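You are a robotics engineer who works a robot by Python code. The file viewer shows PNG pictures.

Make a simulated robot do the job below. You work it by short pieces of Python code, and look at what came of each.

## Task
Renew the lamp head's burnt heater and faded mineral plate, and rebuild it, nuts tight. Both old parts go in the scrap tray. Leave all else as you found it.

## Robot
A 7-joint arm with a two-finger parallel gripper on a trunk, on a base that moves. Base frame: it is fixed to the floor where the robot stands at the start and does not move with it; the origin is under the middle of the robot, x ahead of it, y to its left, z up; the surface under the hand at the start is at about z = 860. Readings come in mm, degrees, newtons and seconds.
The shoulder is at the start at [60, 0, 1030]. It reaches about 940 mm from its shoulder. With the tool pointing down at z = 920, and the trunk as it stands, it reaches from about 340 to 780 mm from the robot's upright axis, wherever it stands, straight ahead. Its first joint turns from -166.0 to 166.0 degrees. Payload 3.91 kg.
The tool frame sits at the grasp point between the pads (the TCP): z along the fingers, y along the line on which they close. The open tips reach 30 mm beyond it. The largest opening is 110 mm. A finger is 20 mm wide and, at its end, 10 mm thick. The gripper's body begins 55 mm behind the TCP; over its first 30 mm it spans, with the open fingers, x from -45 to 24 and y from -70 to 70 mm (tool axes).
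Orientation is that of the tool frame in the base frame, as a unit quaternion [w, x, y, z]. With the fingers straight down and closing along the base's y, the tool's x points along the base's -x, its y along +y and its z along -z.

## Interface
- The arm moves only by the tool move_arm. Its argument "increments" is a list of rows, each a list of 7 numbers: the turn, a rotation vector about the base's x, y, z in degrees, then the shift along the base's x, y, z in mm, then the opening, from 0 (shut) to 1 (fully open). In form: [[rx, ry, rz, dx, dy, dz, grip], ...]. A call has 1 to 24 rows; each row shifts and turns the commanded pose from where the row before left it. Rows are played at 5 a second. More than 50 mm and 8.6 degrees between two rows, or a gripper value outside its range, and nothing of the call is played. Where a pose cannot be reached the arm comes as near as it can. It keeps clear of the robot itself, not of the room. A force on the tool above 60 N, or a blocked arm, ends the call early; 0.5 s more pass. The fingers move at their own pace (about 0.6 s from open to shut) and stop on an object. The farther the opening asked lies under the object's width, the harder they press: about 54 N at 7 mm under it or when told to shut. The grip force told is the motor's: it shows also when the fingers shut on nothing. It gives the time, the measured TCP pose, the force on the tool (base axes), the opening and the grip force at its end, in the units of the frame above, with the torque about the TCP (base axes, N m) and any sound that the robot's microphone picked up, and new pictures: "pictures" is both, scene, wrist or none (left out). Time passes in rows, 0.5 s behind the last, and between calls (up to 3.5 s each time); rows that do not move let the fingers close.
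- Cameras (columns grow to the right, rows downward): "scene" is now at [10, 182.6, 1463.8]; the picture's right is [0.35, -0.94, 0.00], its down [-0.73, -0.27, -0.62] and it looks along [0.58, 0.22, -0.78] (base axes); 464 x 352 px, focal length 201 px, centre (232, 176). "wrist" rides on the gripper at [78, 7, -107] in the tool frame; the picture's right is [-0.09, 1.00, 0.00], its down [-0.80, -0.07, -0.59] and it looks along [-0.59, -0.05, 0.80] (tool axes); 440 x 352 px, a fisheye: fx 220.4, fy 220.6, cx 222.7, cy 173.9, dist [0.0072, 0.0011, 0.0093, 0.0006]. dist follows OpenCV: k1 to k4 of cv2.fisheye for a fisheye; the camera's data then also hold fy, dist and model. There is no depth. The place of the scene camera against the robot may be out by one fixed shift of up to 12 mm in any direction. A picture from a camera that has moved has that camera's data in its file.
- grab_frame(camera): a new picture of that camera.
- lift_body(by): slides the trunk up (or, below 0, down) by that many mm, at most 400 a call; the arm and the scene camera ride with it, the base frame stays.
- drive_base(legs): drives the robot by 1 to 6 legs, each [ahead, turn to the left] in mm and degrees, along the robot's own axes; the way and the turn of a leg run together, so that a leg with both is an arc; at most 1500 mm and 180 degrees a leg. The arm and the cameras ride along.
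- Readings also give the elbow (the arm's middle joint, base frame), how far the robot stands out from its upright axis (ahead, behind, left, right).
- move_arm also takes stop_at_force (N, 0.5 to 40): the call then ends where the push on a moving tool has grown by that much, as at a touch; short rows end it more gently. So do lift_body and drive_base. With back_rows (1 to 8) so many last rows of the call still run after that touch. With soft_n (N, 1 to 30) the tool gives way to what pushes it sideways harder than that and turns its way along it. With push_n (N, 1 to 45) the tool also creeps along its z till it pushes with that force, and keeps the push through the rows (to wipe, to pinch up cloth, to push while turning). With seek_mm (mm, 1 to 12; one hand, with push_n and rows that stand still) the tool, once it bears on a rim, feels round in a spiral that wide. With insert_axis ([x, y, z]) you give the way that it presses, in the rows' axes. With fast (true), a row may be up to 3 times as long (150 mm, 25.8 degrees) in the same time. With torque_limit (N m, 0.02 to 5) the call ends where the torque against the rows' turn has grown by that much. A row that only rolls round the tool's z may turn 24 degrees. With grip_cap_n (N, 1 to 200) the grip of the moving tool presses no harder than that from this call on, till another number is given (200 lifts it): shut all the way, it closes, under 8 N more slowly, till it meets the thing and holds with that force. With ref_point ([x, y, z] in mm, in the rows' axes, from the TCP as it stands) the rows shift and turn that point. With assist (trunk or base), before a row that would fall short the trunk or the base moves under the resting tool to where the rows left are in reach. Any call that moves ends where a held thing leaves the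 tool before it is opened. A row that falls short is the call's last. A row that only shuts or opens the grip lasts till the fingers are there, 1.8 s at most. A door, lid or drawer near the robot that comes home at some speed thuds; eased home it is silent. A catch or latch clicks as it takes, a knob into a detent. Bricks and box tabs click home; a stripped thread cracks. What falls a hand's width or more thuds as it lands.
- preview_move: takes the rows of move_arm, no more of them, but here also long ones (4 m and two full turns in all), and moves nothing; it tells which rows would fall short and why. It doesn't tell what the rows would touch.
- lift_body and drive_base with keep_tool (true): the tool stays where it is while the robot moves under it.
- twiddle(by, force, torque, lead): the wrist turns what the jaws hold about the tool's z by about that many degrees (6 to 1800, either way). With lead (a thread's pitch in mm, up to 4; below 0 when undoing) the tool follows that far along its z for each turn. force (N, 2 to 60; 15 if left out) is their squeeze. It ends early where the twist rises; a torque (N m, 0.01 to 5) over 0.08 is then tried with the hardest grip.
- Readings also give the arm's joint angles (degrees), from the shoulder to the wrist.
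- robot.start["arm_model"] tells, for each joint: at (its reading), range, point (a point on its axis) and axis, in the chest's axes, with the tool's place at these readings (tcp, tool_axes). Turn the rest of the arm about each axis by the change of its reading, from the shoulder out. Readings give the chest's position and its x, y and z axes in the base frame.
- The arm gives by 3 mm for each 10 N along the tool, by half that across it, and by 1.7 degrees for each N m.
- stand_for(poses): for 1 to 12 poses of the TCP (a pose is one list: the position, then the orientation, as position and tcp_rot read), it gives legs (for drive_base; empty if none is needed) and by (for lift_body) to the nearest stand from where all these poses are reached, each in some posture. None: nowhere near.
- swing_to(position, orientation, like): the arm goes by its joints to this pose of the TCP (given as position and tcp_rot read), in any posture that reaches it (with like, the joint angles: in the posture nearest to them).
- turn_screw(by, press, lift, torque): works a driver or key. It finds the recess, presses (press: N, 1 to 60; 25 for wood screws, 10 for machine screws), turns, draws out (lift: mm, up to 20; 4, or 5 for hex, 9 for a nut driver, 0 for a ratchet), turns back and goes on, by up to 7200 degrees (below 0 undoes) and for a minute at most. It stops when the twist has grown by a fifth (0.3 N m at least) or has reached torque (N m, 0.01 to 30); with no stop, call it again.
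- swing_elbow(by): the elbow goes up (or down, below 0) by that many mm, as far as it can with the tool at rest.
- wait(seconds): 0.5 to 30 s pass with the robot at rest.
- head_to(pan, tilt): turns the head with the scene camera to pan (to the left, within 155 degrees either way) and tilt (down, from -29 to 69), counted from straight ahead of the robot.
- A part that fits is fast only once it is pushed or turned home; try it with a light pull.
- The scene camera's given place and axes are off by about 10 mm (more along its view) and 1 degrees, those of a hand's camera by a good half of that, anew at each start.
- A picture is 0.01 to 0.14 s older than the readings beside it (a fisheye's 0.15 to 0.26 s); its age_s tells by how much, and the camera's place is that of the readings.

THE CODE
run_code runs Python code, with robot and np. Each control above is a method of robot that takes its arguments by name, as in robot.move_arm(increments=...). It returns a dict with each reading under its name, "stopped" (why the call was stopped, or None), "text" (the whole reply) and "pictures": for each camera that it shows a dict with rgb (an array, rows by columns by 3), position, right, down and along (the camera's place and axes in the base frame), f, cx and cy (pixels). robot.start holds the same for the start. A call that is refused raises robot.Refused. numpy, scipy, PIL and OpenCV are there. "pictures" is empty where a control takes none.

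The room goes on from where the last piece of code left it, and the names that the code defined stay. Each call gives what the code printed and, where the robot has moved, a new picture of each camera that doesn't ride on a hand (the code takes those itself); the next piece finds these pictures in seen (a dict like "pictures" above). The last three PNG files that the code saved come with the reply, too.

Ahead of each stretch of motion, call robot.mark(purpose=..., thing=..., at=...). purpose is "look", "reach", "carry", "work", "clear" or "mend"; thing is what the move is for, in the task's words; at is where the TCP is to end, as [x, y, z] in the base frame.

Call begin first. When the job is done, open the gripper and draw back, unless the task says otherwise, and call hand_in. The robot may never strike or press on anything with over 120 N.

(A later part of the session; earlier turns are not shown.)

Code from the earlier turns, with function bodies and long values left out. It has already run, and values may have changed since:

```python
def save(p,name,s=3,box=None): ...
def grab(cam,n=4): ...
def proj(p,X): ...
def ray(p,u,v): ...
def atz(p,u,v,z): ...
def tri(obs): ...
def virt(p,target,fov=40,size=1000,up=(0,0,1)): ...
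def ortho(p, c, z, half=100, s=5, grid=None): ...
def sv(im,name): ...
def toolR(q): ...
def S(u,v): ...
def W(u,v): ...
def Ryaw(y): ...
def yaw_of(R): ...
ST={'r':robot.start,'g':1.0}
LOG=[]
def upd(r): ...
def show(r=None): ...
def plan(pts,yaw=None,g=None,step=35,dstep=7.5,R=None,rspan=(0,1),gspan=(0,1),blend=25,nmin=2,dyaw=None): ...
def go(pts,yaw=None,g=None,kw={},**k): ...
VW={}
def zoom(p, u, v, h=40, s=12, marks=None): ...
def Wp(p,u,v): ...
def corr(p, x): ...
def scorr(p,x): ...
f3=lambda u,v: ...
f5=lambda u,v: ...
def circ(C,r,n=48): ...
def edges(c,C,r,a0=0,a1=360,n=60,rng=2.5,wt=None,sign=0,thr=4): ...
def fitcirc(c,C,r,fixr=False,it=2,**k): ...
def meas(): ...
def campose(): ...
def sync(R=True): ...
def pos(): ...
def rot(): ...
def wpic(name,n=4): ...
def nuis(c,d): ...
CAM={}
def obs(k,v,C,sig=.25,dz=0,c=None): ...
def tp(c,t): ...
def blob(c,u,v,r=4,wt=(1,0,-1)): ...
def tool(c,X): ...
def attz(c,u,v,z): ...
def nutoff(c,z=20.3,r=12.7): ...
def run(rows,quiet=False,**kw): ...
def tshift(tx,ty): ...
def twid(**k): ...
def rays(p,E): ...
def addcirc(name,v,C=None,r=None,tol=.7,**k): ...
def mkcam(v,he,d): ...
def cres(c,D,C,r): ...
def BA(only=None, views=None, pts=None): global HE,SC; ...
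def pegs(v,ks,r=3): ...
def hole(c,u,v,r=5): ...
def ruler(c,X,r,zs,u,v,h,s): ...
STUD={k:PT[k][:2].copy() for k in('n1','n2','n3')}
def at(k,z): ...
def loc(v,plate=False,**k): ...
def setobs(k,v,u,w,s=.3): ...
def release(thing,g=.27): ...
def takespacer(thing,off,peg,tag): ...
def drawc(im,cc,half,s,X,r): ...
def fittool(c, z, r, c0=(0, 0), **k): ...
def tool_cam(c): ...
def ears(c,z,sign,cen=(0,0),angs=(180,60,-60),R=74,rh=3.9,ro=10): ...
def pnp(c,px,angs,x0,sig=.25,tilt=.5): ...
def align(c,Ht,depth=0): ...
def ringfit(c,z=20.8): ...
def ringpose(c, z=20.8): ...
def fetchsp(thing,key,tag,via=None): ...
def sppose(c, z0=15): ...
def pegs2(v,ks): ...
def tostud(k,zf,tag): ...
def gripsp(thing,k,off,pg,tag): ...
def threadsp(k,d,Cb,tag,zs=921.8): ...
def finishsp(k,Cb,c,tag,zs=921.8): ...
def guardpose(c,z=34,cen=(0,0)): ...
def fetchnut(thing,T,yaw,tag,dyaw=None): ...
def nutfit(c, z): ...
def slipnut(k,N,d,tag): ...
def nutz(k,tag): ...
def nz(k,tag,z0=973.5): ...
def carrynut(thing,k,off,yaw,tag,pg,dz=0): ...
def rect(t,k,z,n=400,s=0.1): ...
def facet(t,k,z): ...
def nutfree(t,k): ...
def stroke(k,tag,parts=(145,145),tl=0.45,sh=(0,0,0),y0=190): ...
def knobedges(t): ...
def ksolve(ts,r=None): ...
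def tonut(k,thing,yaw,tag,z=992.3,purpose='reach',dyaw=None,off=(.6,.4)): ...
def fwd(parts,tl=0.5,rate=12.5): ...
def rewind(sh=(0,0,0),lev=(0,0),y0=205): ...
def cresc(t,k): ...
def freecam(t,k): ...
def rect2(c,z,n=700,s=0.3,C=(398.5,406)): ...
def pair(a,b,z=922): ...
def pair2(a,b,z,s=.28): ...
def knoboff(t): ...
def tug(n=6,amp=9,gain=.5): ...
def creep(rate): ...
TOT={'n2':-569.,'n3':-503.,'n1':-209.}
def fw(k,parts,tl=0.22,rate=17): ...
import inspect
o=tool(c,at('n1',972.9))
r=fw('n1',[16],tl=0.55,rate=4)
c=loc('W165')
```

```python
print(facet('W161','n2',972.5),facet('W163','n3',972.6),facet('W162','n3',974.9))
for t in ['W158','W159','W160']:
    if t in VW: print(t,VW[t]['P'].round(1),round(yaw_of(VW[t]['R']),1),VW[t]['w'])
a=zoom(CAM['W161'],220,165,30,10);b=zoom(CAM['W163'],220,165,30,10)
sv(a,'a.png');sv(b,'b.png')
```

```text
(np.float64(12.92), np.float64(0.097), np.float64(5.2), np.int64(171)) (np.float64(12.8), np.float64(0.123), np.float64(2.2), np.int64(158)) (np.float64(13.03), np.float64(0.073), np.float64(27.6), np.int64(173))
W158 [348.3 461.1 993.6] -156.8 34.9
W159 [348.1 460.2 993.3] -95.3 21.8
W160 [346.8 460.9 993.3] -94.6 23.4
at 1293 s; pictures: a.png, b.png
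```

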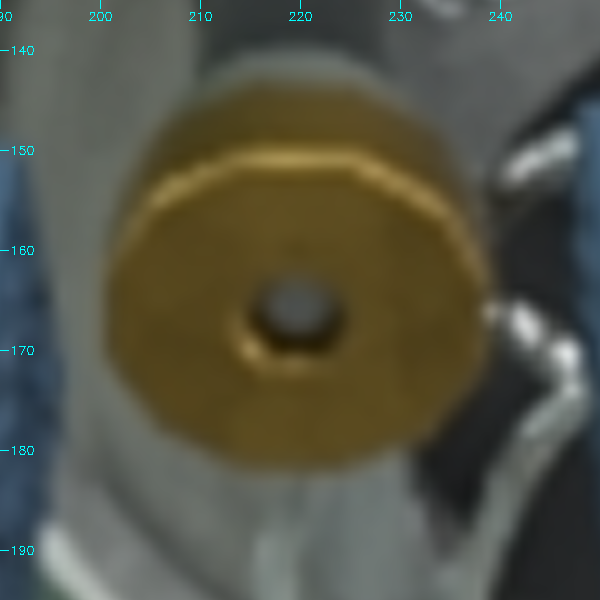

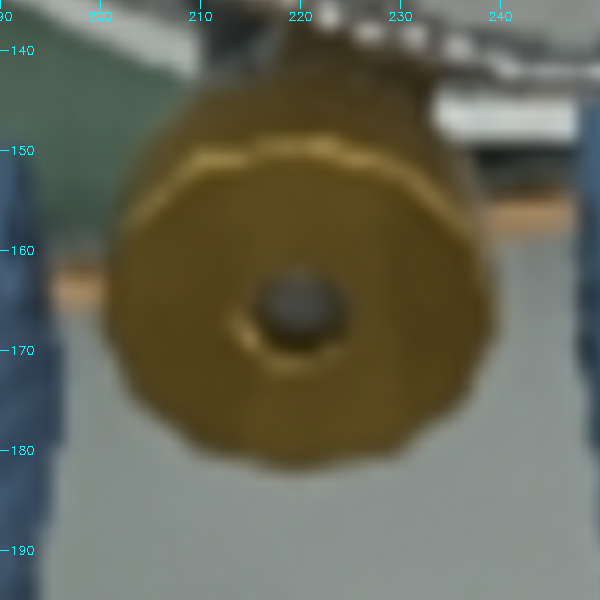

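```python
c=CAM['W165'];ST['cp']=c['P']+[0.3,0.3,-1.0]; ST['cR']=c['Rt'].copy()
y=yaw_of(rot())%360;print(y)
c=tonut('n2','left nut',152,'W166',z=990.5,dyaw=152-y,off=(.3,.3))
o=tool(c,at('n2',972.6));print(o, facet('W166','n2',972.5))
```

```text
179.81126523879354
t 1294.7 p [347.9, 461.0, 1005.0] yaw 151.9 zt [ 0.008 -0.002 -1.   ] F [1.0, 0.5, -0.8] T [0.02, -0.03, 0.03] w 35.2 gf 0.1 j [-47.4, 29.5, 15.1, 89.4, -8.9, 62.1, -87.0] stop None
   cmd [ 349.1  461.2 1004.5]
t 1295.7 p [348.6, 461.2, 990.9] yaw 151.9 zt [ 0.006 -0.001 -1.   ] F [-0.2, -0.6, 0.6] T [0.01, -0.01, -0.01] w 35.2 gf 0.0 j [-48.8, 30.1, 13.1, 90.4, -8.0, 60.2, -87.7] stop None
   cmd [349.1 461.2 990.5]
rim 67 0.25
W166 [348.3 461.6 992.2] [0.5 0.5 0.4] read [348.4 461.9 990.6] cmd [349.1 461.2 990.5] [ 0.0072 -0.0046 -1.    ] yaw 151.86
{}
W166 n2 top 973.30 +-0.49 r 12.99 hand [348.  461.4 992.2] yaw 152.0 (151.9) w 35.2
[ 0.65655861  0.34072681 19.61466276] (np.float64(12.93), np.float64(0.076), np.float64(3.2), np.int64(167))
at 1296 s; pictures: scene, a.png
```

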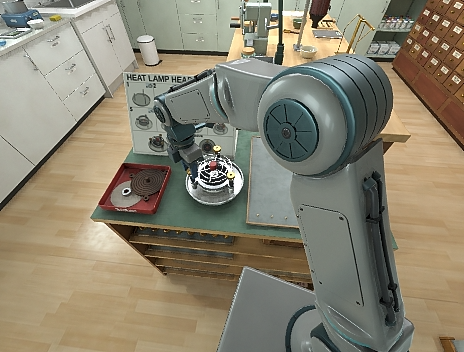

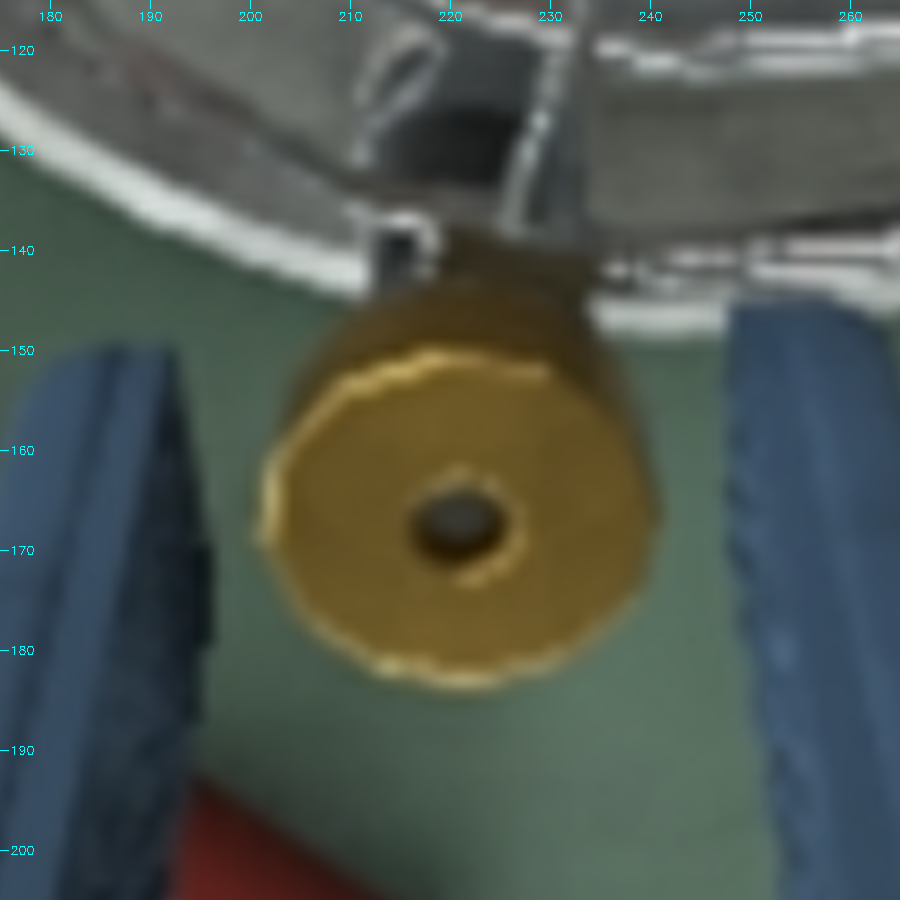

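```python
robot.mark(purpose='work',thing='left nut',at=pos().round().tolist())
r=run([[0,0,0,*(tshift(o[0]*.5,o[1]*.6)),0.26],[0,0,0,0,0,0,0.0]],grip_cap_n=200)
r=fw('n2',[90],tl=0.52,rate=4)
```

```text
t 1296.2 p [348.5, 461.3, 990.6] yaw 151.8 zt [ 0.006 -0.001 -1.   ] F [-0.4, -0.1, 0.1] T [-0.08, 0.03, -0.04] w 22.5 gf 54.1 j [-48.8, 30.2, 13.1, 90.4, -8.0, 60.2, -87.6] stop None
   cmd [349.3 460.8 990.5]
t 1298.4 p [348.9, 461.2, 990.6] yaw 123.8 zt [ 0.003 -0.006 -1.   ] F [-2.0, 0.3, 0.0] T [0.03, -0.01, 0.05] w 22.3 gf 54.3 j [-52.6, 30.0, 7.7, 90.2, -4.8, 60.3, -62.1] stop stopped in row 9: the torque grew by the amount asked; the commanded pose is now the measured one
   cmd [349.4 461.3 990.7]
   turned to 359
at 1298 s; pictures: scene
```

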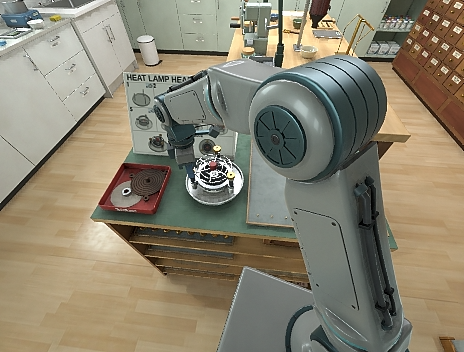

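```python
r=fw('n2',[9],tl=0.75,rate=3)
```

```text
t 1299.4 p [348.8, 461.4, 990.6] yaw 121.1 zt [ 0.003 -0.006 -1.   ] F [-0.9, -0.6, 1.0] T [0.0, -0.02, 0.15] w 22.8 gf 53.4 j [-52.8, 30.0, 7.4, 90.1, -4.6, 60.3, -59.6] stop stopped in row 3: the torque grew by the amount asked; the commanded pose is now the measured one
   cmd [348.7 461.6 990.7]
   turned to 362
at 1299 s; pictures: scene
```

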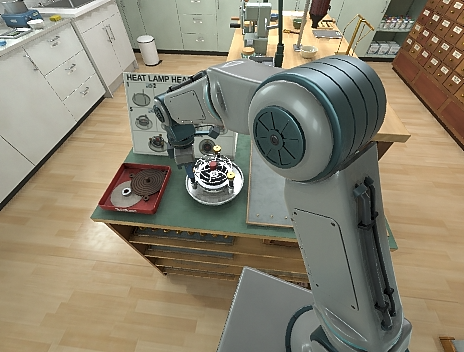

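```python
release('left nut',0.32)
wpic('W167',6);c=loc('W167');nutfree('W167','n2');print(cresc('W167','n2'),facet('W167','n2',972.5))
print(pos(),c['P'])
ST['cp']=c['P']+[0.3,0.3,-0.8]; ST['cR']=c['Rt'].copy()
y=yaw_of(rot())%360;print(y)
c=tonut('n3','near nut',100,'W168',z=990.8,dyaw=100-y,off=(.3,.0))
o=tool(c,at('n3',972.6));print(o, facet('W168','n3',972.5))
```

```text
rim 82 0.13
W167 [348.8 461.7 990.7] [0.5 0.5 0.4] read [349.  461.9 991.6] cmd [348.7 461.6 990.7] [ 0.0027 -0.0076 -1.    ] yaw 121.25
{}
W167 n2 top 973.20 +-0.47 r 13.02 hand [348.4 461.6 990.6] yaw 121.4 (121.3) w 35.5
(np.float64(220.8), np.float64(170.2), np.float64(173.1), 'crescent 2.90', 59) (np.float64(13.09), np.float64(0.116), np.float64(12.5), np.int64(165))
[348.69623088 461.64127988 990.65581345] [348.78314072 461.73655003 990.66452933]
121.25325586806878
t 1302.3 p [376.3, 334.7, 1006.0] yaw 100.0 zt [ 0.006  0.    -1.   ] F [0.5, 0.2, 0.1] T [0.01, -0.01, 0.04] w 35.5 gf 0.2 j [-44.6, 17.4, 2.5, 107.2, -1.1, 55.1, -52.4] stop None
   cmd [ 376.3  335.9 1004.8]
t 1303.3 p [375.3, 334.8, 993.1] yaw 100.0 zt [ 0.006  0.    -1.   ] F [1.0, -0.2, -0.9] T [0.04, -0.03, -0.01] w 35.5 gf 0.1 j [-44.5, 18.4, 2.6, 108.3, -1.3, 53.1, -52.3] stop None
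   cmd [376.3 335.9 990.8]
rim 93 0.13
W168 [375.8 334.  992.8] [0.4 0.3 0.4] read [376.1 334.9 993.1] cmd [376.3 335.9 990.8] [ 0.0038  0.0002 -1.    ] yaw 100.03
{}
W168 n3 top 972.69 +-0.68 r 12.96 hand [375.4 334.1 992.8] yaw 99.8 (100.0) w 35.5
[-1.88599337 -0.43195427 20.24965686] (np.float64(13.02), np.float64(0.08), np.float64(3.8), np.int64(167))
at 1303 s; pictures: scene, a.png
```

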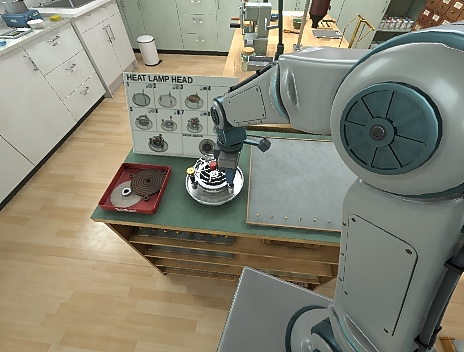

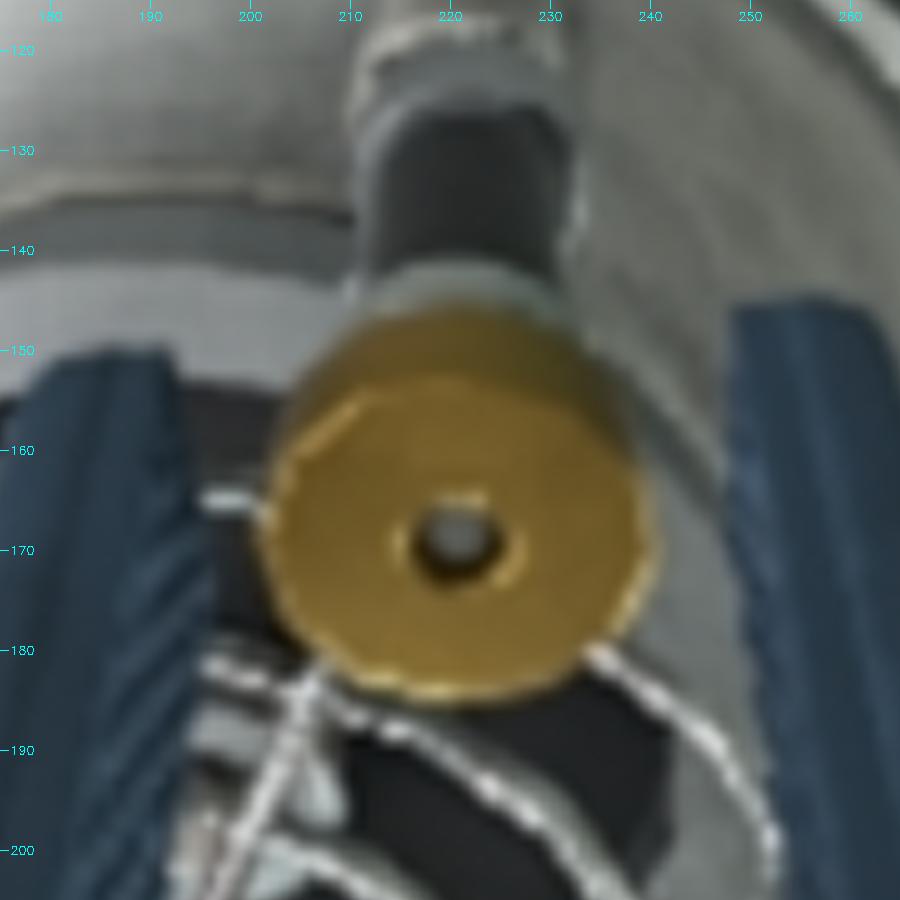

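```python
print(cresc('W168','n3'))
robot.mark(purpose='work',thing='near nut',at=pos().round().tolist())
r=run([[0,0,0,*(tshift(o[0]*.6,o[1]*.6)),0.26],[0,0,0,0,0,0,0.0]],grip_cap_n=200)
r=fw('n3',[90],tl=0.58,rate=4)
```

```text
(np.float64(220.4), np.float64(170.8), np.float64(173.3), 'crescent 2.50', 87)
t 1304.1 p [376.1, 335.3, 993.6] yaw 100.0 zt [ 0.006  0.    -1.   ] F [-0.5, -1.2, -0.5] T [0.02, 0.03, -0.01] w 21.9 gf 53.9 j [-44.6, 18.5, 2.6, 108.2, -1.3, 53.2, -52.1] stop None
   cmd [376.3 337.1 990.8]
t 1305.1 p [375.7, 335.4, 992.2] yaw 96.8 zt [ 0.004 -0.001 -1.   ] F [-0.1, 0.1, -0.1] T [0.01, 0.07, 0.12] w 22.4 gf 53.5 j [-44.9, 18.6, 2.3, 108.0, -1.1, 53.3, -48.9] stop stopped in row 3: the torque grew by the amount asked; the commanded pose is now the measured one
   cmd [376.8 336.1 992.2]
   turned to 354
at 1305 s; pictures: scene
```

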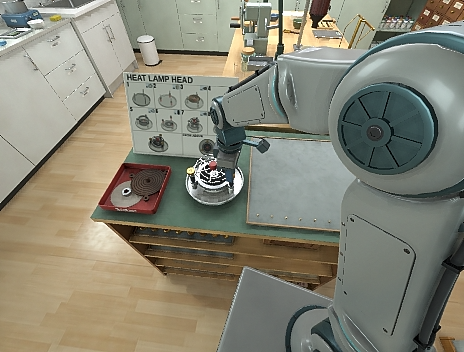

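```python
y0=yaw_of(meas()[1])
r=run([[0,0,-2,0,0,0,0.0]]*4+[[0,0,0,0,0,0,0.0]]*3,torque_limit=0.9)
TOT['n3']+=(y0-yaw_of(meas()[1]));print(TOT)
```

```text
t 1307.3 p [375.8, 335.5, 992.2] yaw 89.7 zt [-0.    -0.003 -1.   ] F [0.5, 0.1, -0.5] T [0.01, 0.08, 0.61] w 23.2 gf 54.1 j [-45.8, 18.6, 1.2, 107.9, -0.7, 53.4, -42.3] stop None
   cmd [376.8 336.1 992.2]
   {'mean force': [-0.31, 0.2, 0.32]}
{'n2': np.float64(362.0727391258355), 'n3': np.float64(360.8954044940815), 'n1': np.float64(-184.7357066627169)}
at 1307 s; pictures: scene
```

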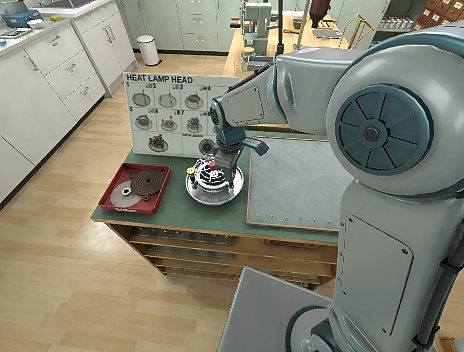

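```python
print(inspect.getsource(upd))
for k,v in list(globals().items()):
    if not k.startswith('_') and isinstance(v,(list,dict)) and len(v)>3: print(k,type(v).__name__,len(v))
for t,v in VW.items():
    try: print(t,np.round(v['P'],0).tolist(),round(yaw_of(v['R'])),v['w'],end=' | ')
    except Exception as e: print(t,'?',end=' | ')
```

```text
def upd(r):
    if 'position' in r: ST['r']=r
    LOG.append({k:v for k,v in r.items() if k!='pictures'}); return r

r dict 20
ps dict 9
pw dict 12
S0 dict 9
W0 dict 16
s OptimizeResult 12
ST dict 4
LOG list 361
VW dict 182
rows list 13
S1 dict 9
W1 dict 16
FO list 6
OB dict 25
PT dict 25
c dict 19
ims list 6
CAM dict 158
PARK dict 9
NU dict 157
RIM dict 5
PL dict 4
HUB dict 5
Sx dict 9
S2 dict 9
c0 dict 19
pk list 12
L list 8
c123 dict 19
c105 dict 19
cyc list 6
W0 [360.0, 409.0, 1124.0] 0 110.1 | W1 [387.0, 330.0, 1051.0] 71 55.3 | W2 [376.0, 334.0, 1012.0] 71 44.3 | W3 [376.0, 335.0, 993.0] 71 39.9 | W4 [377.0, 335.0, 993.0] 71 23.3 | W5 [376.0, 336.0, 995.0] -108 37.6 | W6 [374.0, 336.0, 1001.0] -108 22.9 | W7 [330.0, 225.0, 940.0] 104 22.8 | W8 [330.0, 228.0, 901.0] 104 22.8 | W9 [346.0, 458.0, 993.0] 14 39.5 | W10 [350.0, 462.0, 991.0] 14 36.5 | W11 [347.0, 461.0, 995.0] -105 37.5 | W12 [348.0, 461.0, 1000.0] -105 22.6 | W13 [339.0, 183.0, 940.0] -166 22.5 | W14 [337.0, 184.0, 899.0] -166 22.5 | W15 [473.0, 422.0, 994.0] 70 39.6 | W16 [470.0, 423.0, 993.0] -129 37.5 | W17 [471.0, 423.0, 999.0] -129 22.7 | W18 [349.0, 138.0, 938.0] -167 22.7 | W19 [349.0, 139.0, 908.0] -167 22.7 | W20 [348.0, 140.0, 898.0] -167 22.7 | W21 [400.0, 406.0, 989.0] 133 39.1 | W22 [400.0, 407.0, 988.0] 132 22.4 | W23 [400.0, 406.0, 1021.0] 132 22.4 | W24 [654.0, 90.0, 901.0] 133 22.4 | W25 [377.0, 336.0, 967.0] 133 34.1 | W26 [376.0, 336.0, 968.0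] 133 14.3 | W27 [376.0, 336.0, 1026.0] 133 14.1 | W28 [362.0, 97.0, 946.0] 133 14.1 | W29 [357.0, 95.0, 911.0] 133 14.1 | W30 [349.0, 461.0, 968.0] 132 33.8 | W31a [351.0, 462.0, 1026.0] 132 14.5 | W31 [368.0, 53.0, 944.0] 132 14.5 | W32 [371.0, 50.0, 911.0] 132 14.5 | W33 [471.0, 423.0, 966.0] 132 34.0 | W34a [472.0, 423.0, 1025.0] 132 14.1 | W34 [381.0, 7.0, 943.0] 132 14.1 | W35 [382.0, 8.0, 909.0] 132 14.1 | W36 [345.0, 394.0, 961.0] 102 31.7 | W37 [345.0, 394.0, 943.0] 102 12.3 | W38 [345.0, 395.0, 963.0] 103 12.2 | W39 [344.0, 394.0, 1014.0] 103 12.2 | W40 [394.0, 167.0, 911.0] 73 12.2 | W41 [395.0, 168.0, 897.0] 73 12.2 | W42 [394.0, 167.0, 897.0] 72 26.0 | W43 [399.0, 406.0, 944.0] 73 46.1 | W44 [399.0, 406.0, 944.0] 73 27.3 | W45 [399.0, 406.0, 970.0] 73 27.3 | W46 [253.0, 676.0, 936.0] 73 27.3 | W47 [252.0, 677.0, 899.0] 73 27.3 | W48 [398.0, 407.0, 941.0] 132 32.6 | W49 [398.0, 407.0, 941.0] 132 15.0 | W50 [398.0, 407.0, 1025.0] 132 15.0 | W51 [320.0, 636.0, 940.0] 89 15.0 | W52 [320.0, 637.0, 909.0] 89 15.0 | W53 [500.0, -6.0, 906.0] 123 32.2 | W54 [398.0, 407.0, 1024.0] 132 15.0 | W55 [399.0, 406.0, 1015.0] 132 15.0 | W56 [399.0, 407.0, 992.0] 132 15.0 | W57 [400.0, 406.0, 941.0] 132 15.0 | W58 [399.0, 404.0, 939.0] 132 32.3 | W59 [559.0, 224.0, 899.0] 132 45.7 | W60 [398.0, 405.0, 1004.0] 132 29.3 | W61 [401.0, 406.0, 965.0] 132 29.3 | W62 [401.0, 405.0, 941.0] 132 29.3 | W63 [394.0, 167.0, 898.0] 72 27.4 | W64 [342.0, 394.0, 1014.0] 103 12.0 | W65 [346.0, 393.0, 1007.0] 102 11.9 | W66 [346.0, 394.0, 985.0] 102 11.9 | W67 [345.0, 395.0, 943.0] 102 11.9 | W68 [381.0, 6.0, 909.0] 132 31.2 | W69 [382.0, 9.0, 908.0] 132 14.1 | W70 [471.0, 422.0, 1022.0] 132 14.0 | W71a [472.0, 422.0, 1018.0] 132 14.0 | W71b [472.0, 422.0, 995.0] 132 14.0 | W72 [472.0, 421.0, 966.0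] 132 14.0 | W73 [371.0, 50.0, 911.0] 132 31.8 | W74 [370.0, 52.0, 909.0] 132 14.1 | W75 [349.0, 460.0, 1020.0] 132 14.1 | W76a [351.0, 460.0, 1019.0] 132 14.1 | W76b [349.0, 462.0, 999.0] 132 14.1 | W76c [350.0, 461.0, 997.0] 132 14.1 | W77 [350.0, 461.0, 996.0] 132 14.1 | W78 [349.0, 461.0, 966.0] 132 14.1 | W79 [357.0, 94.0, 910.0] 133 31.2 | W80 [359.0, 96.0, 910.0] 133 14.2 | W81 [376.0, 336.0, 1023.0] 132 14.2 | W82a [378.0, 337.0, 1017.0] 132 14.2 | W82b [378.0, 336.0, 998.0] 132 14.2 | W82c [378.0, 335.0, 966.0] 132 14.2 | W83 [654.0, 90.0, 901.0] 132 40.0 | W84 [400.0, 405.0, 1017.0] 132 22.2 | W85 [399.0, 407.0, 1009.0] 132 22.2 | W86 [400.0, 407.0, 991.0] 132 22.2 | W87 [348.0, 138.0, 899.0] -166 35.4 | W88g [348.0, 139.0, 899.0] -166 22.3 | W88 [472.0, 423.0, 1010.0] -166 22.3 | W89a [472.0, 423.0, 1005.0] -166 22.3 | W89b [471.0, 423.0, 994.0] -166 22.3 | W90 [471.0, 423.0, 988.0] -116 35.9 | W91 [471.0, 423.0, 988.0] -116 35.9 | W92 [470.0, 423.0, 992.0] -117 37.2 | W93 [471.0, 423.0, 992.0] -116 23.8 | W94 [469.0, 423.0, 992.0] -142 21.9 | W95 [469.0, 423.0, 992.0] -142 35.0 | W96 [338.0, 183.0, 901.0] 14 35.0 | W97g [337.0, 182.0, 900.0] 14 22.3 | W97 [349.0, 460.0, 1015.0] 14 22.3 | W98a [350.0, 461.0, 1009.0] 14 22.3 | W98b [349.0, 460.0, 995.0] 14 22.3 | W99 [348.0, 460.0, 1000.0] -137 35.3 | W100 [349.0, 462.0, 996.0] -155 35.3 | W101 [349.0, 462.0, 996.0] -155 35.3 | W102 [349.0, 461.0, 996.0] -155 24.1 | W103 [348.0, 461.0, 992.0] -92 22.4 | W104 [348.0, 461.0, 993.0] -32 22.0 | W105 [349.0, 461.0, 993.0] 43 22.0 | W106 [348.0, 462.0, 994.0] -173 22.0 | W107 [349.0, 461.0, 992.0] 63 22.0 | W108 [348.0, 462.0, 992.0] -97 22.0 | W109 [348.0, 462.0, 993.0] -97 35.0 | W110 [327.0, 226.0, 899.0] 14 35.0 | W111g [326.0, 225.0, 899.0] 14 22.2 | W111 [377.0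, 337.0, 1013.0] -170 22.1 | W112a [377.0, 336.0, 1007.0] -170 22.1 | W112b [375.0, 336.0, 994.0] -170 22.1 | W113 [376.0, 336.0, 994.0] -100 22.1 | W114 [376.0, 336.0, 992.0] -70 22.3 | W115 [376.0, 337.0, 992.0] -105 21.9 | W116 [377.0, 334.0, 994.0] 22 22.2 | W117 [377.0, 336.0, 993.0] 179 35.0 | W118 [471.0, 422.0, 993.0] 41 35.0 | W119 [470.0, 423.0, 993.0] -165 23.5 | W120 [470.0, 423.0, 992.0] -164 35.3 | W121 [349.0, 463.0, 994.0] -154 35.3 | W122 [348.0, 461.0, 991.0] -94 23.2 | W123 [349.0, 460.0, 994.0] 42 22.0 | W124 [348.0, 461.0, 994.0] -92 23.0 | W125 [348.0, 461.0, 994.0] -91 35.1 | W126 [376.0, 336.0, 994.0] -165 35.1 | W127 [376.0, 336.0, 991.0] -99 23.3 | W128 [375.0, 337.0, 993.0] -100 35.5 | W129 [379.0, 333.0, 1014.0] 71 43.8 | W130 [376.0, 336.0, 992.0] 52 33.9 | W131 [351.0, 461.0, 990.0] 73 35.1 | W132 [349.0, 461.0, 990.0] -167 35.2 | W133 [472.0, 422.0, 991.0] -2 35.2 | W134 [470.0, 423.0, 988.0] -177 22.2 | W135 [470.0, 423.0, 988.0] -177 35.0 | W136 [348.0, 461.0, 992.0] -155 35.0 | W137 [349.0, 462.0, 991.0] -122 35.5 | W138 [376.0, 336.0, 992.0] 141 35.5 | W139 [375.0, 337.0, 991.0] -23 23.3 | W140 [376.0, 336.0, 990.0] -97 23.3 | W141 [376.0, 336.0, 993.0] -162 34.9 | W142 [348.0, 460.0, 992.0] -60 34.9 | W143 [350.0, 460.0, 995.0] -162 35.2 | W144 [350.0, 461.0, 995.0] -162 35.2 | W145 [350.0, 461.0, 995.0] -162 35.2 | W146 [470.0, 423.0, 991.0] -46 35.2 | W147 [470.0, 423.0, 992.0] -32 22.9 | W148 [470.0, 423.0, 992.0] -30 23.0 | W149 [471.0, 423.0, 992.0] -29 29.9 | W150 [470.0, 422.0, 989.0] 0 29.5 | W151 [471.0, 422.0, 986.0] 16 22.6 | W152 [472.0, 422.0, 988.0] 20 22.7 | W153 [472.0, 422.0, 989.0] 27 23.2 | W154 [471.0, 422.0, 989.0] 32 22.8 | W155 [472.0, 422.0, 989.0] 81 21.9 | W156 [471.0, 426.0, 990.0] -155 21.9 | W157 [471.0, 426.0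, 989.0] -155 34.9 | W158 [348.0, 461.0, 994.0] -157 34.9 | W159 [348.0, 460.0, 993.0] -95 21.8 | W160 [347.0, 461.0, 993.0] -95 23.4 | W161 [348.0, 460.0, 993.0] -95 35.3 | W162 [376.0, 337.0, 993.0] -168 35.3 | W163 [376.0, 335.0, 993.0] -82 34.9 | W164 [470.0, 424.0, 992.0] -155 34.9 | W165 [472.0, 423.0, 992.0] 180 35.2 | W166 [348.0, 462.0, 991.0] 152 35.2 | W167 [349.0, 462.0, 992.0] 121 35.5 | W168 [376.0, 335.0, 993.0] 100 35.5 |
at 1307 s; pictures: none, as the robot has not moved
```

```python
def ln(i):
    L_=LOG[i]
    if 'position' not in L_: return
    ex={k:v for k,v in L_.items() if k not in robot.start and k not in('text','mean force',"joints allow a turn about the tool's z of") and not k.startswith('stopped in')}
    print(i,L_['clock'],np.round(L_['position'],0).tolist(),'y%.1f'%yaw_of(toolR(L_['tcp_rot'])),'T',L_['ft_torque'][2],'Fz',L_['force'][2],'w',L_['gripper_width'],(L_['stopped'] or '')[:50],ex or '')
for i in range(0,45): ln(i)
```

```text
0 2.9 [387.0, 330.0, 1051.0] y70.8 T 0.03 Fz 0.5 w 55.3  
1 3.9 [376.0, 334.0, 1012.0] y71.2 T 0.0 Fz 0.5 w 44.3  
2 5.4 [376.0, 336.0, 992.0] y71.2 T 0.0 Fz -0.4 w 39.9  
3 7.8 [377.0, 335.0, 994.0] y71.4 T 0.03 Fz 0.6 w 23.3  
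4 57.6 [377.0, 335.0, 996.0] y-108.4 T 0.01 Fz -0.6 w 37.6  {'fingers rolled': -720.0, 'strokes': 5}
5 85.5 [376.0, 335.0, 1002.0] y-108.2 T 0.0 Fz -0.7 w 22.9 it has come off its thread and is still held {'fingers rolled': -360.0, 'strokes': 3}
6 90.8 [330.0, 224.0, 939.0] y104.2 T -0.01 Fz -1.1 w 22.8  
7 93.6 [330.0, 228.0, 901.0] y104.2 T -0.03 Fz 1.1 w 22.8 stopped in row 11: the force on the tool changed b 
8 94.3 [330.0, 228.0, 901.0] y104.2 T -0.02 Fz 2.0 w 39.5  
9 98.6 [346.0, 459.0, 999.0] y14.5 T -0.03 Fz -0.5 w 39.5  
10 99.5 [347.0, 459.0, 994.0] y14.5 T -0.06 Fz 0.0 w 39.5  
11 100.0 [350.0, 462.0, 992.0] y14.0 T 0.0 Fz 0.2 w 36.5  
12 100.7 [351.0, 462.0, 992.0] y14.0 T 0.01 Fz -0.2 w 29.5  
13 163.4 [347.0, 461.0, 994.0] y-104.7 T 0.02 Fz -0.1 w 37.5  {'fingers rolled': -960.0, 'strokes': 6}
14 179.4 [349.0, 460.0, 1000.0] y-104.7 T 0.01 Fz -0.8 w 22.6 it has come off its thread and is still held {'fingers rolled': -180.0, 'strokes': 2}
15 182.7 [338.0, 182.0, 940.0] y-165.8 T 0.01 Fz -0.6 w 22.5  
16 185.6 [337.0, 183.0, 899.0] y-165.8 T 0.0 Fz 1.3 w 22.5 stopped in row 12: the force on the tool changed b 
17 186.3 [337.0, 183.0, 899.0] y-165.8 T -0.04 Fz 0.2 w 34.5  
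18 191.3 [472.0, 422.0, 1002.0] y69.9 T 0.02 Fz -0.1 w 39.6  
19 192.1 [472.0, 422.0, 994.0] y69.9 T 0.02 Fz 0.1 w 39.6  
20 192.8 [470.0, 423.0, 992.0] y69.9 T 0.0 Fz 0.4 w 32.6  
21 254.2 [471.0, 422.0, 992.0] y-128.9 T 0.0 Fz 0.2 w 37.5  {'fingers rolled': -880.0, 'strokes': 6}
22 282.3 [472.0, 422.0, 999.0] y-128.7 T -0.01 Fz 0.3 w 22.7 it has come off its thread and is still held {'fingers rolled': -360.0, 'strokes': 3}
23 285.7 [349.0, 138.0, 938.0] y-166.6 T -0.02 Fz -0.2 w 22.7  
24 288.2 [349.0, 139.0, 907.0] y-166.6 T 0.02 Fz -1.5 w 22.7 stopped in row 10: the force on the tool changed b 
25 290.0 [349.0, 139.0, 899.0] y-166.6 T -0.02 Fz -0.1 w 22.7 stopped in row 6: the force on the tool changed by 
26 290.6 [348.0, 138.0, 897.0] y-166.6 T -0.01 Fz -1.0 w 34.5  
27 294.4 [399.0, 406.0, 999.0] y132.6 T -0.01 Fz 0.5 w 39.1  
28 295.5 [399.0, 405.0, 988.0] y132.6 T -0.02 Fz 0.5 w 39.1  
29 296.7 [399.0, 405.0, 989.0] y132.5 T 0.0 Fz 0.8 w 22.4  
30 298.5 [398.0, 405.0, 1022.0] y132.5 T 0.0 Fz -0.3 w 22.4  
31 302.5 [653.0, 90.0, 916.0] y132.6 T 0.01 Fz -1.2 w 22.4  
32 304.3 [654.0, 89.0, 901.0] y132.6 T 0.03 Fz 1.3 w 22.4 stopped in row 6: the force on the tool changed by 
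33 305.1 [654.0, 89.0, 901.0] y132.6 T 0.02 Fz -0.3 w 34.1  
34 309.1 [375.0, 336.0, 978.0] y132.6 T -0.05 Fz 0.7 w 34.1  
35 310.2 [376.0, 336.0, 967.0] y132.6 T -0.04 Fz -0.3 w 34.1  
36 311.9 [376.0, 336.0, 967.0] y132.6 T 0.02 Fz -0.2 w 14.3  
37 314.8 [376.0, 335.0, 1026.0] y132.6 T 0.01 Fz -0.4 w 14.1  
38 317.5 [362.0, 96.0, 946.0] y132.6 T 0.02 Fz 0.1 w 14.1  
39 320.1 [356.0, 95.0, 911.0] y132.6 T -0.02 Fz 0.6 w 14.1 stopped in row 11: the force on the tool changed b 
40 320.8 [356.0, 95.0, 911.0] y132.6 T -0.02 Fz 0.3 w 29.1  
41 325.2 [348.0, 459.0, 977.0] y132.5 T -0.03 Fz 0.0 w 33.8  
42 326.3 [348.0, 460.0, 968.0] y132.5 T 0.0 Fz 0.3 w 33.8  
43 328.0 [350.0, 461.0, 968.0] y132.5 T 0.0 Fz -0.4 w 14.5  
44 330.8 [350.0, 461.0, 1026.0] y132.5 T 0.01 Fz 0.4 w 14.5
at 1307 s; pictures: none, as the robot has not moved
```

```python
for i,L_ in enumerate(LOG):
    if i>150 and 'position' in L_ and np.hypot(L_['position'][0]-471,L_['position'][1]-422)<6 and L_['position'][2]<998 and L_['position'][2]>980: ln(i)
```

```text
186 835.1 [470.0, 422.0, 994.0] y40.9 T 0.01 Fz 0.4 w 35.0  
187 835.8 [471.0, 423.0, 992.0] y41.0 T 0.1 Fz 0.6 w 22.6  
188 838.6 [471.0, 423.0, 992.0] y90.3 T -0.42 Fz 1.1 w 22.2  
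189 841.0 [470.0, 421.0, 993.0] y-164.9 T -0.5 Fz 1.1 w 23.5  
190 841.7 [470.0, 422.0, 992.0] y-164.3 T 0.0 Fz 0.1 w 35.3  
231 921.7 [472.0, 422.0, 991.0] y-1.8 T -0.04 Fz -0.6 w 35.2  
232 922.4 [470.0, 422.0, 988.0] y-1.9 T 0.02 Fz 0.5 w 31.9  
233 922.9 [470.0, 422.0, 989.0] y-1.8 T 0.09 Fz 1.2 w 22.1  
234 924.7 [472.0, 422.0, 989.0] y67.4 T -0.36 Fz -0.4 w 23.8  
235 926.0 [469.0, 422.0, 988.0] y-177.4 T -0.21 Fz 0.8 w 22.2  
236 926.8 [470.0, 422.0, 988.0] y-176.8 T 0.01 Fz 0.5 w 35.0  
272 1086.3 [470.0, 422.0, 991.0] y-45.6 T 0.0 Fz -0.3 w 35.2  
273 1087.3 [470.0, 423.0, 991.0] y-45.4 T 0.07 Fz 0.5 w 22.4  
274 1088.5 [470.0, 422.0, 991.0] y-42.8 T -0.07 Fz -2.8 w 21.9  
275 1089.1 [471.0, 422.0, 991.0] y-40.9 T -0.4 Fz -0.8 w 22.0  
276 1089.8 [470.0, 423.0, 992.0] y-38.3 T -0.6 Fz -2.5 w 22.4  
277 1090.4 [471.0, 423.0, 992.0] y-34.9 T -0.6 Fz -2.7 w 22.5  
278 1091.1 [472.0, 423.0, 992.0] y-31.6 T -0.4 Fz -3.5 w 22.9  
279 1095.3 [472.0, 423.0, 992.0] y-35.9 T -0.53 Fz 1.1 w 22.4  
280 1096.3 [472.0, 423.0, 992.0] y-29.5 T -0.45 Fz -1.5 w 23.0  
281 1096.9 [472.0, 423.0, 992.0] y-29.4 T 0.0 Fz -0.2 w 29.9 stopped in row 1: the force on the tool changed by 
282 1097.7 [472.0, 423.0, 992.0] y-29.7 T -0.14 Fz 1.1 w 23.1  
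283 1098.6 [472.0, 423.0, 992.0] y-24.5 T -0.37 Fz 0.8 w 23.5  
284 1099.4 [472.0, 423.0, 992.0] y-21.1 T -0.33 Fz -0.3 w 23.6  
285 1100.2 [472.0, 423.0, 992.0] y-17.8 T -0.13 Fz 0.2 w 23.6  
286 1100.8 [472.0, 423.0, 992.0] y-14.8 T -0.18 Fz -0.5 w 23.6  
287 1101.6 [472.0, 423.0, 992.0] y-11.7 T -0.11 Fz 0.0 w 23.6  
288 1102.5 [472.0, 423.0, 991.0] y-6.7 T 0.03 Fz -0.8 w 29.5  
289 1103.5 [471.0, 423.0, 989.0] y0.3 T 0.01 Fz 0.1 w 29.5  
290 1104.1 [471.0, 422.0, 989.0] y0.8 T 0.26 Fz 1.3 w 22.7  
291 1105.4 [470.0, 422.0, 989.0] y6.1 T -0.2 Fz 1.1 w 22.0  
292 1106.1 [470.0, 422.0, 989.0] y8.4 T -0.51 Fz 1.3 w 22.1  
293 1106.7 [470.0, 422.0, 988.0] y11.1 T -0.61 Fz 0.0 w 22.4  
294 1107.5 [470.0, 422.0, 988.0] y14.4 T -0.6 Fz -0.8 w 22.9  
295 1108.1 [470.0, 422.0, 988.0] y17.4 T -0.48 Fz -0.1 w 23.3  
296 1108.7 [471.0, 422.0, 987.0] y13.7 T -0.1 Fz 0.0 w 22.7  
297 1113.7 [471.0, 422.0, 986.0] y15.5 T -0.66 Fz -0.7 w 22.6  
298 1114.0 [471.0, 422.0, 986.0] y15.7 T -0.56 Fz -0.7 w 22.6  
299 1119.6 [473.0, 423.0, 988.0] y19.7 T -0.44 Fz -0.7 w 22.7  
300 1124.6 [472.0, 423.0, 989.0] y26.8 T -0.52 Fz -0.5 w 23.2  
301 1129.7 [471.0, 423.0, 989.0] y26.7 T -0.54 Fz -0.8 w 23.2  
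302 1134.6 [471.0, 423.0, 989.0] y26.3 T -0.62 Fz -0.8 w 22.8  
303 1139.6 [471.0, 423.0, 989.0] y29.3 T -0.62 Fz 0.5 w 22.8  
304 1144.5 [471.0, 423.0, 989.0] y32.0 T -0.63 Fz 0.2 w 22.8  
305 1149.5 [471.0, 423.0, 989.0] y34.8 T -0.61 Fz 1.0 w 22.4  
306 1154.6 [471.0, 423.0, 989.0] y40.5 T -0.6 Fz 0.0 w 22.8  
307 1159.6 [471.0, 423.0, 989.0] y43.0 T -0.63 Fz 0.5 w 22.8  
308 1164.4 [471.0, 423.0, 989.0] y45.1 T -0.64 Fz 1.2 w 22.7  
309 1169.5 [471.0, 423.0, 989.0] y48.7 T -0.56 Fz -0.2 w 22.7  
310 1174.4 [471.0, 423.0, 989.0] y51.8 T -0.64 Fz -0.2 w 22.7  
311 1179.5 [472.0, 423.0, 989.0] y54.9 T -0.57 Fz -0.3 w 22.4  
312 1184.4 [472.0, 423.0, 989.0] y60.4 T -0.65 Fz -0.3 w 22.3  
313 1189.4 [472.0, 423.0, 989.0] y66.6 T -0.56 Fz 0.4 w 22.6  
314 1194.3 [472.0, 423.0, 989.0] y72.2 T -0.49 Fz -1.6 w 22.6  
315 1199.3 [472.0, 423.0, 989.0] y77.5 T -0.51 Fz 0.5 w 22.7  
316 1204.2 [472.0, 423.0, 989.0] y81.0 T -0.51 Fz 0.3 w 21.9  
317 1208.1 [471.0, 422.0, 989.0] y117.6 T -0.14 Fz 0.7 w 22.0  
318 1209.7 [473.0, 422.0, 989.0] y160.0 T -0.08 Fz 3.3 w 21.9  
319 1211.0 [472.0, 423.0, 990.0] y-154.9 T -0.01 Fz 3.6 w 21.9  
320 1212.1 [472.0, 424.0, 990.0] y-154.9 T 0.0 Fz -0.6 w 34.9  
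345 1288.3 [470.0, 423.0, 992.0] y-155.0 T 0.0 Fz 0.1 w 34.9  
346 1289.5 [471.0, 422.0, 992.0] y-154.8 T -0.12 Fz 1.3 w 22.0  
347 1290.4 [470.0, 422.0, 992.0] y-164.9 T -0.33 Fz 0.4 w 22.2 stopped in row 3: the torque grew by the amount as 
348 1291.9 [472.0, 422.0, 992.0] y-179.1 T 0.59 Fz 0.0 w 21.9  
349 1292.6 [472.0, 422.0, 992.0] y179.9 T -0.02 Fz 0.2 w 35.2
at 1307 s; pictures: none, as the robot has not moved
```

```python
def near(L_,k): return 'position' in L_ and np.hypot(*(np.array(L_['position'][:2])-STUD[k]))<6 and 980<L_['position'][2]<1003
for k in ['n1','n2','n3']:
    print('==',k)
    for i,L_ in enumerate(LOG):
        if i>110 and near(L_,k) and not(k=='n1' and i>180): ln(i)
print(LOG[4]['text'][:600]);print(LOG[13]['text'][:300])
```

```text
0.2 w 22.0  
161 768.4 [348.0, 461.0, 993.0] y-172.7 T 0.02 Fz -0.3 w 22.0  
162 772.2 [348.0, 461.0, 991.0] y62.5 T -0.08 Fz 1.6 w 22.0 stopped in row 15: the torque grew by the amount a 
163 774.3 [348.0, 461.0, 991.0] y22.8 T 0.22 Fz 0.4 w 22.0  
164 775.6 [348.0, 461.0, 991.0] y-17.2 T 0.2 Fz -0.3 w 22.0  
165 776.9 [348.0, 461.0, 991.0] y-57.1 T 0.19 Fz 0.4 w 22.0  
166 778.2 [348.0, 461.0, 991.0] y-96.8 T 0.19 Fz -0.4 w 22.0  
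167 778.9 [349.0, 462.0, 993.0] y-97.4 T -0.03 Fz 0.4 w 35.0  
192 844.7 [350.0, 462.0, 994.0] y-154.2 T -0.01 Fz -0.2 w 35.3  
193 845.3 [349.0, 461.0, 993.0] y-154.1 T 0.02 Fz -0.1 w 23.2  
194 847.4 [349.0, 461.0, 992.0] y105.7 T 0.02 Fz -0.5 w 23.2  
195 849.3 [349.0, 461.0, 992.0] y5.8 T 0.14 Fz 1.1 w 23.2  
196 851.9 [349.0, 460.0, 992.0] y-93.9 T 0.08 Fz 1.4 w 23.2  
197 856.0 [350.0, 461.0, 995.0] y-155.0 T 0.06 Fz 0.1 w 23.5  
198 858.9 [350.0, 461.0, 994.0] y105.4 T 0.37 Fz 0.3 w 22.0  
199 860.6 [350.0, 461.0, 994.0] y42.5 T -0.48 Fz -0.4 w 22.0 stopped in row 7: the torque grew by the amount as 
200 862.2 [351.0, 461.0, 994.0] y-1.6 T -0.01 Fz 0.1 w 22.7  
201 864.2 [351.0, 461.0, 994.0] y-46.7 T -0.06 Fz 1.8 w 22.7  
202 865.8 [348.0, 460.0, 995.0] y-91.6 T -0.03 Fz 1.2 w 23.0  
203 866.5 [348.0, 461.0, 994.0] y-91.5 T -0.01 Fz -0.3 w 35.1  
221 900.4 [350.0, 461.0, 990.0] y73.0 T 0.0 Fz 0.4 w 35.1  
222 901.1 [348.0, 462.0, 991.0] y73.0 T 0.12 Fz -0.5 w 22.8  
223 903.1 [349.0, 459.0, 990.0] y120.8 T -0.23 Fz 1.5 w 22.4  
224 904.7 [350.0, 461.0, 991.0] y-167.3 T -0.19 Fz 0.8 w 22.3  
225 908.7 [349.0, 459.0, 991.0] y12.9 T -0.05 Fz 0.5 w 22.3  
226 910.3 [349.0, 459.0, 992.0] y103.2 T -0.06 Fz 0.5 w 22.3  
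227 911.9 [349.0, 459.0, 992.0] y-166.8 T -0.06 Fz 3.4 w 22.3  
228 913.1 [349.0, 460.0, 991.0] y-166.7 T -0.01 Fz 1.1 w 35.2  
238 930.1 [349.0, 460.0, 993.0] y-154.8 T 0.03 Fz -1.1 w 35.0  
239 931.1 [349.0, 460.0, 993.0] y-154.8 T -0.01 Fz -0.3 w 23.5  
240 934.3 [349.0, 460.0, 992.0] y25.4 T 0.2 Fz 0.7 w 22.2  
241 935.9 [348.0, 460.0, 991.0] y-44.4 T 0.41 Fz -0.6 w 22.2  
242 937.1 [348.0, 461.0, 990.0] y-96.0 T 0.63 Fz -0.2 w 22.4  
243 938.5 [348.0, 460.0, 990.0] y-121.6 T 0.3 Fz 1.0 w 23.6  
244 939.3 [348.0, 461.0, 990.0] y-122.1 T 0.0 Fz 0.1 w 35.5  
262 1012.6 [348.0, 460.0, 992.0] y-60.2 T -0.02 Fz 0.4 w 34.9  
263 1013.6 [349.0, 460.0, 992.0] y-60.0 T 0.08 Fz 0.5 w 22.6  
264 1017.4 [348.0, 460.0, 992.0] y-155.4 T -0.1 Fz -0.1 w 22.2  
265 1021.9 [348.0, 460.0, 994.0] y-110.4 T -0.02 Fz 0.7 w 22.2  
266 1025.4 [349.0, 462.0, 994.0] y-161.4 T -0.04 Fz -2.2 w 21.8  
267 1026.1 [350.0, 460.0, 995.0] y-161.6 T -0.02 Fz 0.3 w 35.2  
268 1051.1 [349.0, 460.0, 995.0] y-161.6 T 0.01 Fz 0.1 w 35.2  
269 1076.1 [349.0, 460.0, 995.0] y-161.6 T 0.0 Fz 0.3 w 35.2  
322 1215.2 [349.0, 460.0, 994.0] y-156.8 T -0.02 Fz 0.1 w 34.9  
323 1215.9 [349.0, 460.0, 993.0] y-156.9 T 0.02 Fz 1.1 w 22.2  
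324 1220.1 [346.0, 460.0, 992.0] y-97.3 T 0.04 Fz 0.4 w 22.1  
325 1224.7 [349.0, 461.0, 992.0] y-154.9 T 0.01 Fz 0.2 w 23.1  
326 1228.9 [349.0, 459.0, 993.0] y-95.3 T 0.03 Fz 0.5 w 21.8  
327 1233.0 [349.0, 458.0, 994.0] y-154.9 T 0.01 Fz 0.4 w 23.5  
328 1235.8 [348.0, 458.0, 994.0] y55.0 T 0.03 Fz 0.8 w 23.4  
329 1238.5 [348.0, 460.0, 993.0] y-94.6 T 0.15 Fz -0.3 w 23.4  
330 1239.3 [349.0, 460.0, 993.0] y-95.1 T -0.02 Fz -0.1 w 35.3  
351 1295.7 [349.0, 461.0, 991.0] y151.9 T -0.01 Fz 0.6 w 35.2  
352 1296.2 [348.0, 461.0, 991.0] y151.8 T -0.04 Fz 0.1 w 22.5  
353 1298.4 [349.0, 461.0, 991.0] y123.8 T 0.05 Fz 0.0 w 22.3 stopped in row 9: the torque grew by the amount as 
354 1299.4 [349.0, 461.0, 991.0] y121.1 T 0.15 Fz 1.0 w 22.8 stopped in row 3: the torque grew by the amount as 
355 1300.2 [349.0, 462.0, 990.0] y121.3 T -0.01 Fz 0.2 w 35.5  
== n3
123 526.1 [378.0, 336.0, 999.0] y132.2 T -0.01 Fz -0.6 w 14.2  
174 796.2 [375.0, 336.0, 994.0] y-169.8 T -0.02 Fz -0.1 w 22.1 stopped in row 7: the force on the tool changed by 
175 801.3 [377.0, 335.0, 993.0] y-100.1 T 0.07 Fz 0.5 w 22.1  
176 805.9 [377.0, 336.0, 992.0] y-169.8 T -0.03 Fz 1.1 w 23.7  
177 811.2 [377.0, 336.0, 992.0] y-70.2 T -0.13 Fz 0.4 w 22.3 stopped in row 15: the torque grew by the amount a 
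178 813.6 [377.0, 336.0, 992.0] y-105.2 T 0.3 Fz 1.3 w 21.9  
179 818.2 [377.0, 335.0, 994.0] y-169.8 T 0.02 Fz -2.7 w 23.8  
180 822.6 [376.0, 334.0, 994.0] y46.1 T 0.4 Fz -1.0 w 22.1  
181 823.6 [377.0, 334.0, 994.0] y22.5 T -0.44 Fz 0.3 w 22.2 stopped in row 4: the torque grew by the amount as 
182 825.4 [376.0, 335.0, 994.0] y79.4 T -0.24 Fz 0.0 w 22.2  
183 828.0 [376.0, 335.0, 994.0] y178.6 T -0.01 Fz 3.5 w 22.2  
184 828.8 [378.0, 335.0, 992.0] y178.6 T 0.01 Fz -0.1 w 35.0  
207 878.2 [377.0, 335.0, 993.0] y-164.9 T 0.0 Fz 0.2 w 35.1  
208 878.6 [378.0, 336.0, 993.0] y-164.9 T -0.02 Fz 3.6 w 23.4  
209 881.0 [376.0, 335.0, 992.0] y75.5 T 0.13 Fz 3.2 w 23.3  
210 882.4 [376.0, 335.0, 992.0] y16.2 T 0.6 Fz 0.2 w 22.3  
211 883.8 [377.0, 335.0, 991.0] y-43.7 T 0.69 Fz 0.8 w 22.3  
212 885.1 [377.0, 335.0, 991.0] y-99.3 T 0.49 Fz 0.7 w 23.3  
213 885.8 [376.0, 336.0, 992.0] y-99.8 T 0.01 Fz -0.1 w 35.5  
215 889.9 [376.0, 336.0, 992.0] y52.0 T -0.01 Fz 0.3 w 33.9  
216 890.9 [376.0, 336.0, 992.0] y52.0 T -0.07 Fz 1.2 w 22.1  
217 892.9 [376.0, 336.0, 992.0] y100.0 T -0.14 Fz 1.2 w 22.2  
218 894.6 [376.0, 336.0, 992.0] y-176.0 T -0.04 Fz -0.2 w 22.1  
219 895.3 [376.0, 336.0, 992.0] y-176.0 T 0.02 Fz 0.2 w 35.1  
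247 950.5 [375.0, 335.0, 992.0] y141.2 T 0.01 Fz 0.2 w 35.5  
248 950.9 [376.0, 335.0, 992.0] y141.2 T -0.02 Fz 3.0 w 22.2  
249 952.7 [377.0, 335.0, 992.0] y51.6 T 0.25 Fz 4.2 w 22.4  
250 954.3 [376.0, 335.0, 992.0] y14.4 T 0.56 Fz 0.3 w 22.5  
251 955.8 [375.0, 336.0, 991.0] y-22.6 T 0.11 Fz -0.2 w 23.3  
252 985.8 [376.0, 336.0, 991.0] y-23.2 T -0.2 Fz 2.5 w 22.7  
253 986.9 [376.0, 336.0, 990.0] y-48.9 T 0.51 Fz 0.3 w 23.3  
254 987.8 [377.0, 335.0, 990.0] y-71.0 T 0.03 Fz -0.1 w 23.3  
255 988.9 [376.0, 335.0, 990.0] y-96.6 T 0.5 Fz -0.8 w 23.3  
256 993.2 [376.0, 335.0, 991.0] y-157.2 T -0.04 Fz -3.0 w 22.0  
257 997.8 [376.0, 336.0, 993.0] y-22.5 T 0.0 Fz 0.4 w 22.0  
258 1000.4 [375.0, 337.0, 993.0] y-162.2 T -0.02 Fz -2.3 w 21.7  
259 1001.8 [377.0, 334.0, 993.0] y-162.2 T -0.01 Fz 0.1 w 34.9  
334 1251.6 [376.0, 336.0, 993.0] y-168.0 T -0.02 Fz -0.7 w 35.3  
335 1252.3 [377.0, 335.0, 993.0] y-168.1 T -0.03 Fz 2.1 w 22.0  
336 1256.3 [377.0, 334.0, 993.0] y-98.0 T 0.03 Fz 0.8 w 22.0  
337 1261.1 [376.0, 334.0, 993.0] y-168.2 T -0.01 Fz -0.4 w 23.7  
338 1265.1 [377.0, 335.0, 991.0] y-98.2 T 0.05 Fz -0.8 w 23.7  
339 1269.5 [377.0, 336.0, 993.0] y-167.9 T 0.05 Fz 0.5 w 21.9  
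340 1275.6 [376.0, 335.0, 993.0] y-81.6 T 0.0 Fz 0.4 w 22.1 stopped in row 20: the torque grew by the amount a 
341 1276.3 [377.0, 334.0, 992.0] y-81.6 T 0.0 Fz -0.7 w 34.9  
357 1303.3 [375.0, 335.0, 993.0] y100.0 T -0.01 Fz -0.9 w 35.5  
358 1304.1 [376.0, 335.0, 994.0] y100.0 T -0.01 Fz -0.5 w 21.9  
359 1305.1 [376.0, 335.0, 992.0] y96.8 T 0.12 Fz -0.1 w 22.4 stopped in row 3: the torque grew by the amount as 
360 1307.3 [376.0, 336.0, 992.0] y89.7 T 0.61 Fz -0.5 w 23.2  
clock: 57.6
position: [376.7, 335.0, 995.5]
tcp_rot: [0.0, 0.811, 0.585, -0.003]
force: [1.0, -0.1, -0.6]
mean force: [-0.01, -0.28, -0.09]
ft_torque: [0.01, 0.05, 0.01]
gripper_width: 37.6
grasp_force: 0.1
joint angles: [4.8, 37.0, 70.6, 107.6, -38.8, 64.5, -171.1]
elbow: [302.1, 14.8, 1324.7]
trunk travel left (down, up): [-474.0, 136.0]
robot x, y, heading: [2.1, 2.7, 0.1]
stands out: [438.0, 250.0, 434.0, 258.0]
chest position: [0.2, -0.2, 1028.9]
chest axes: [[1.0, 0.0001, -0.0001], [-0.0001, 1.0, -0.0002], [0.0001, 0.0002, 1.0]]
head pan, tilt: [20.5, 51.6]
fingers rolled: -720.0
strokes
clock: 163.4
position: [347.4, 460.6, 994.5]
tcp_rot: [0.003, 0.792, 0.611, 0.003]
force: [-0.1, -0.2, -0.1]
mean force: [-0.17, -0.19, 0.13]
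ft_torque: [0.02, -0.03, 0.02]
gripper_width: 37.5
grasp_force: 0.2
joint angles: [-17.8, 45.8, 64.7, 90.3, -43.5, 72.0, -165.2]
elbow: [319.3, 119.2, 1281.3]
at 1307 s; pictures: none, as the robot has not moved
```

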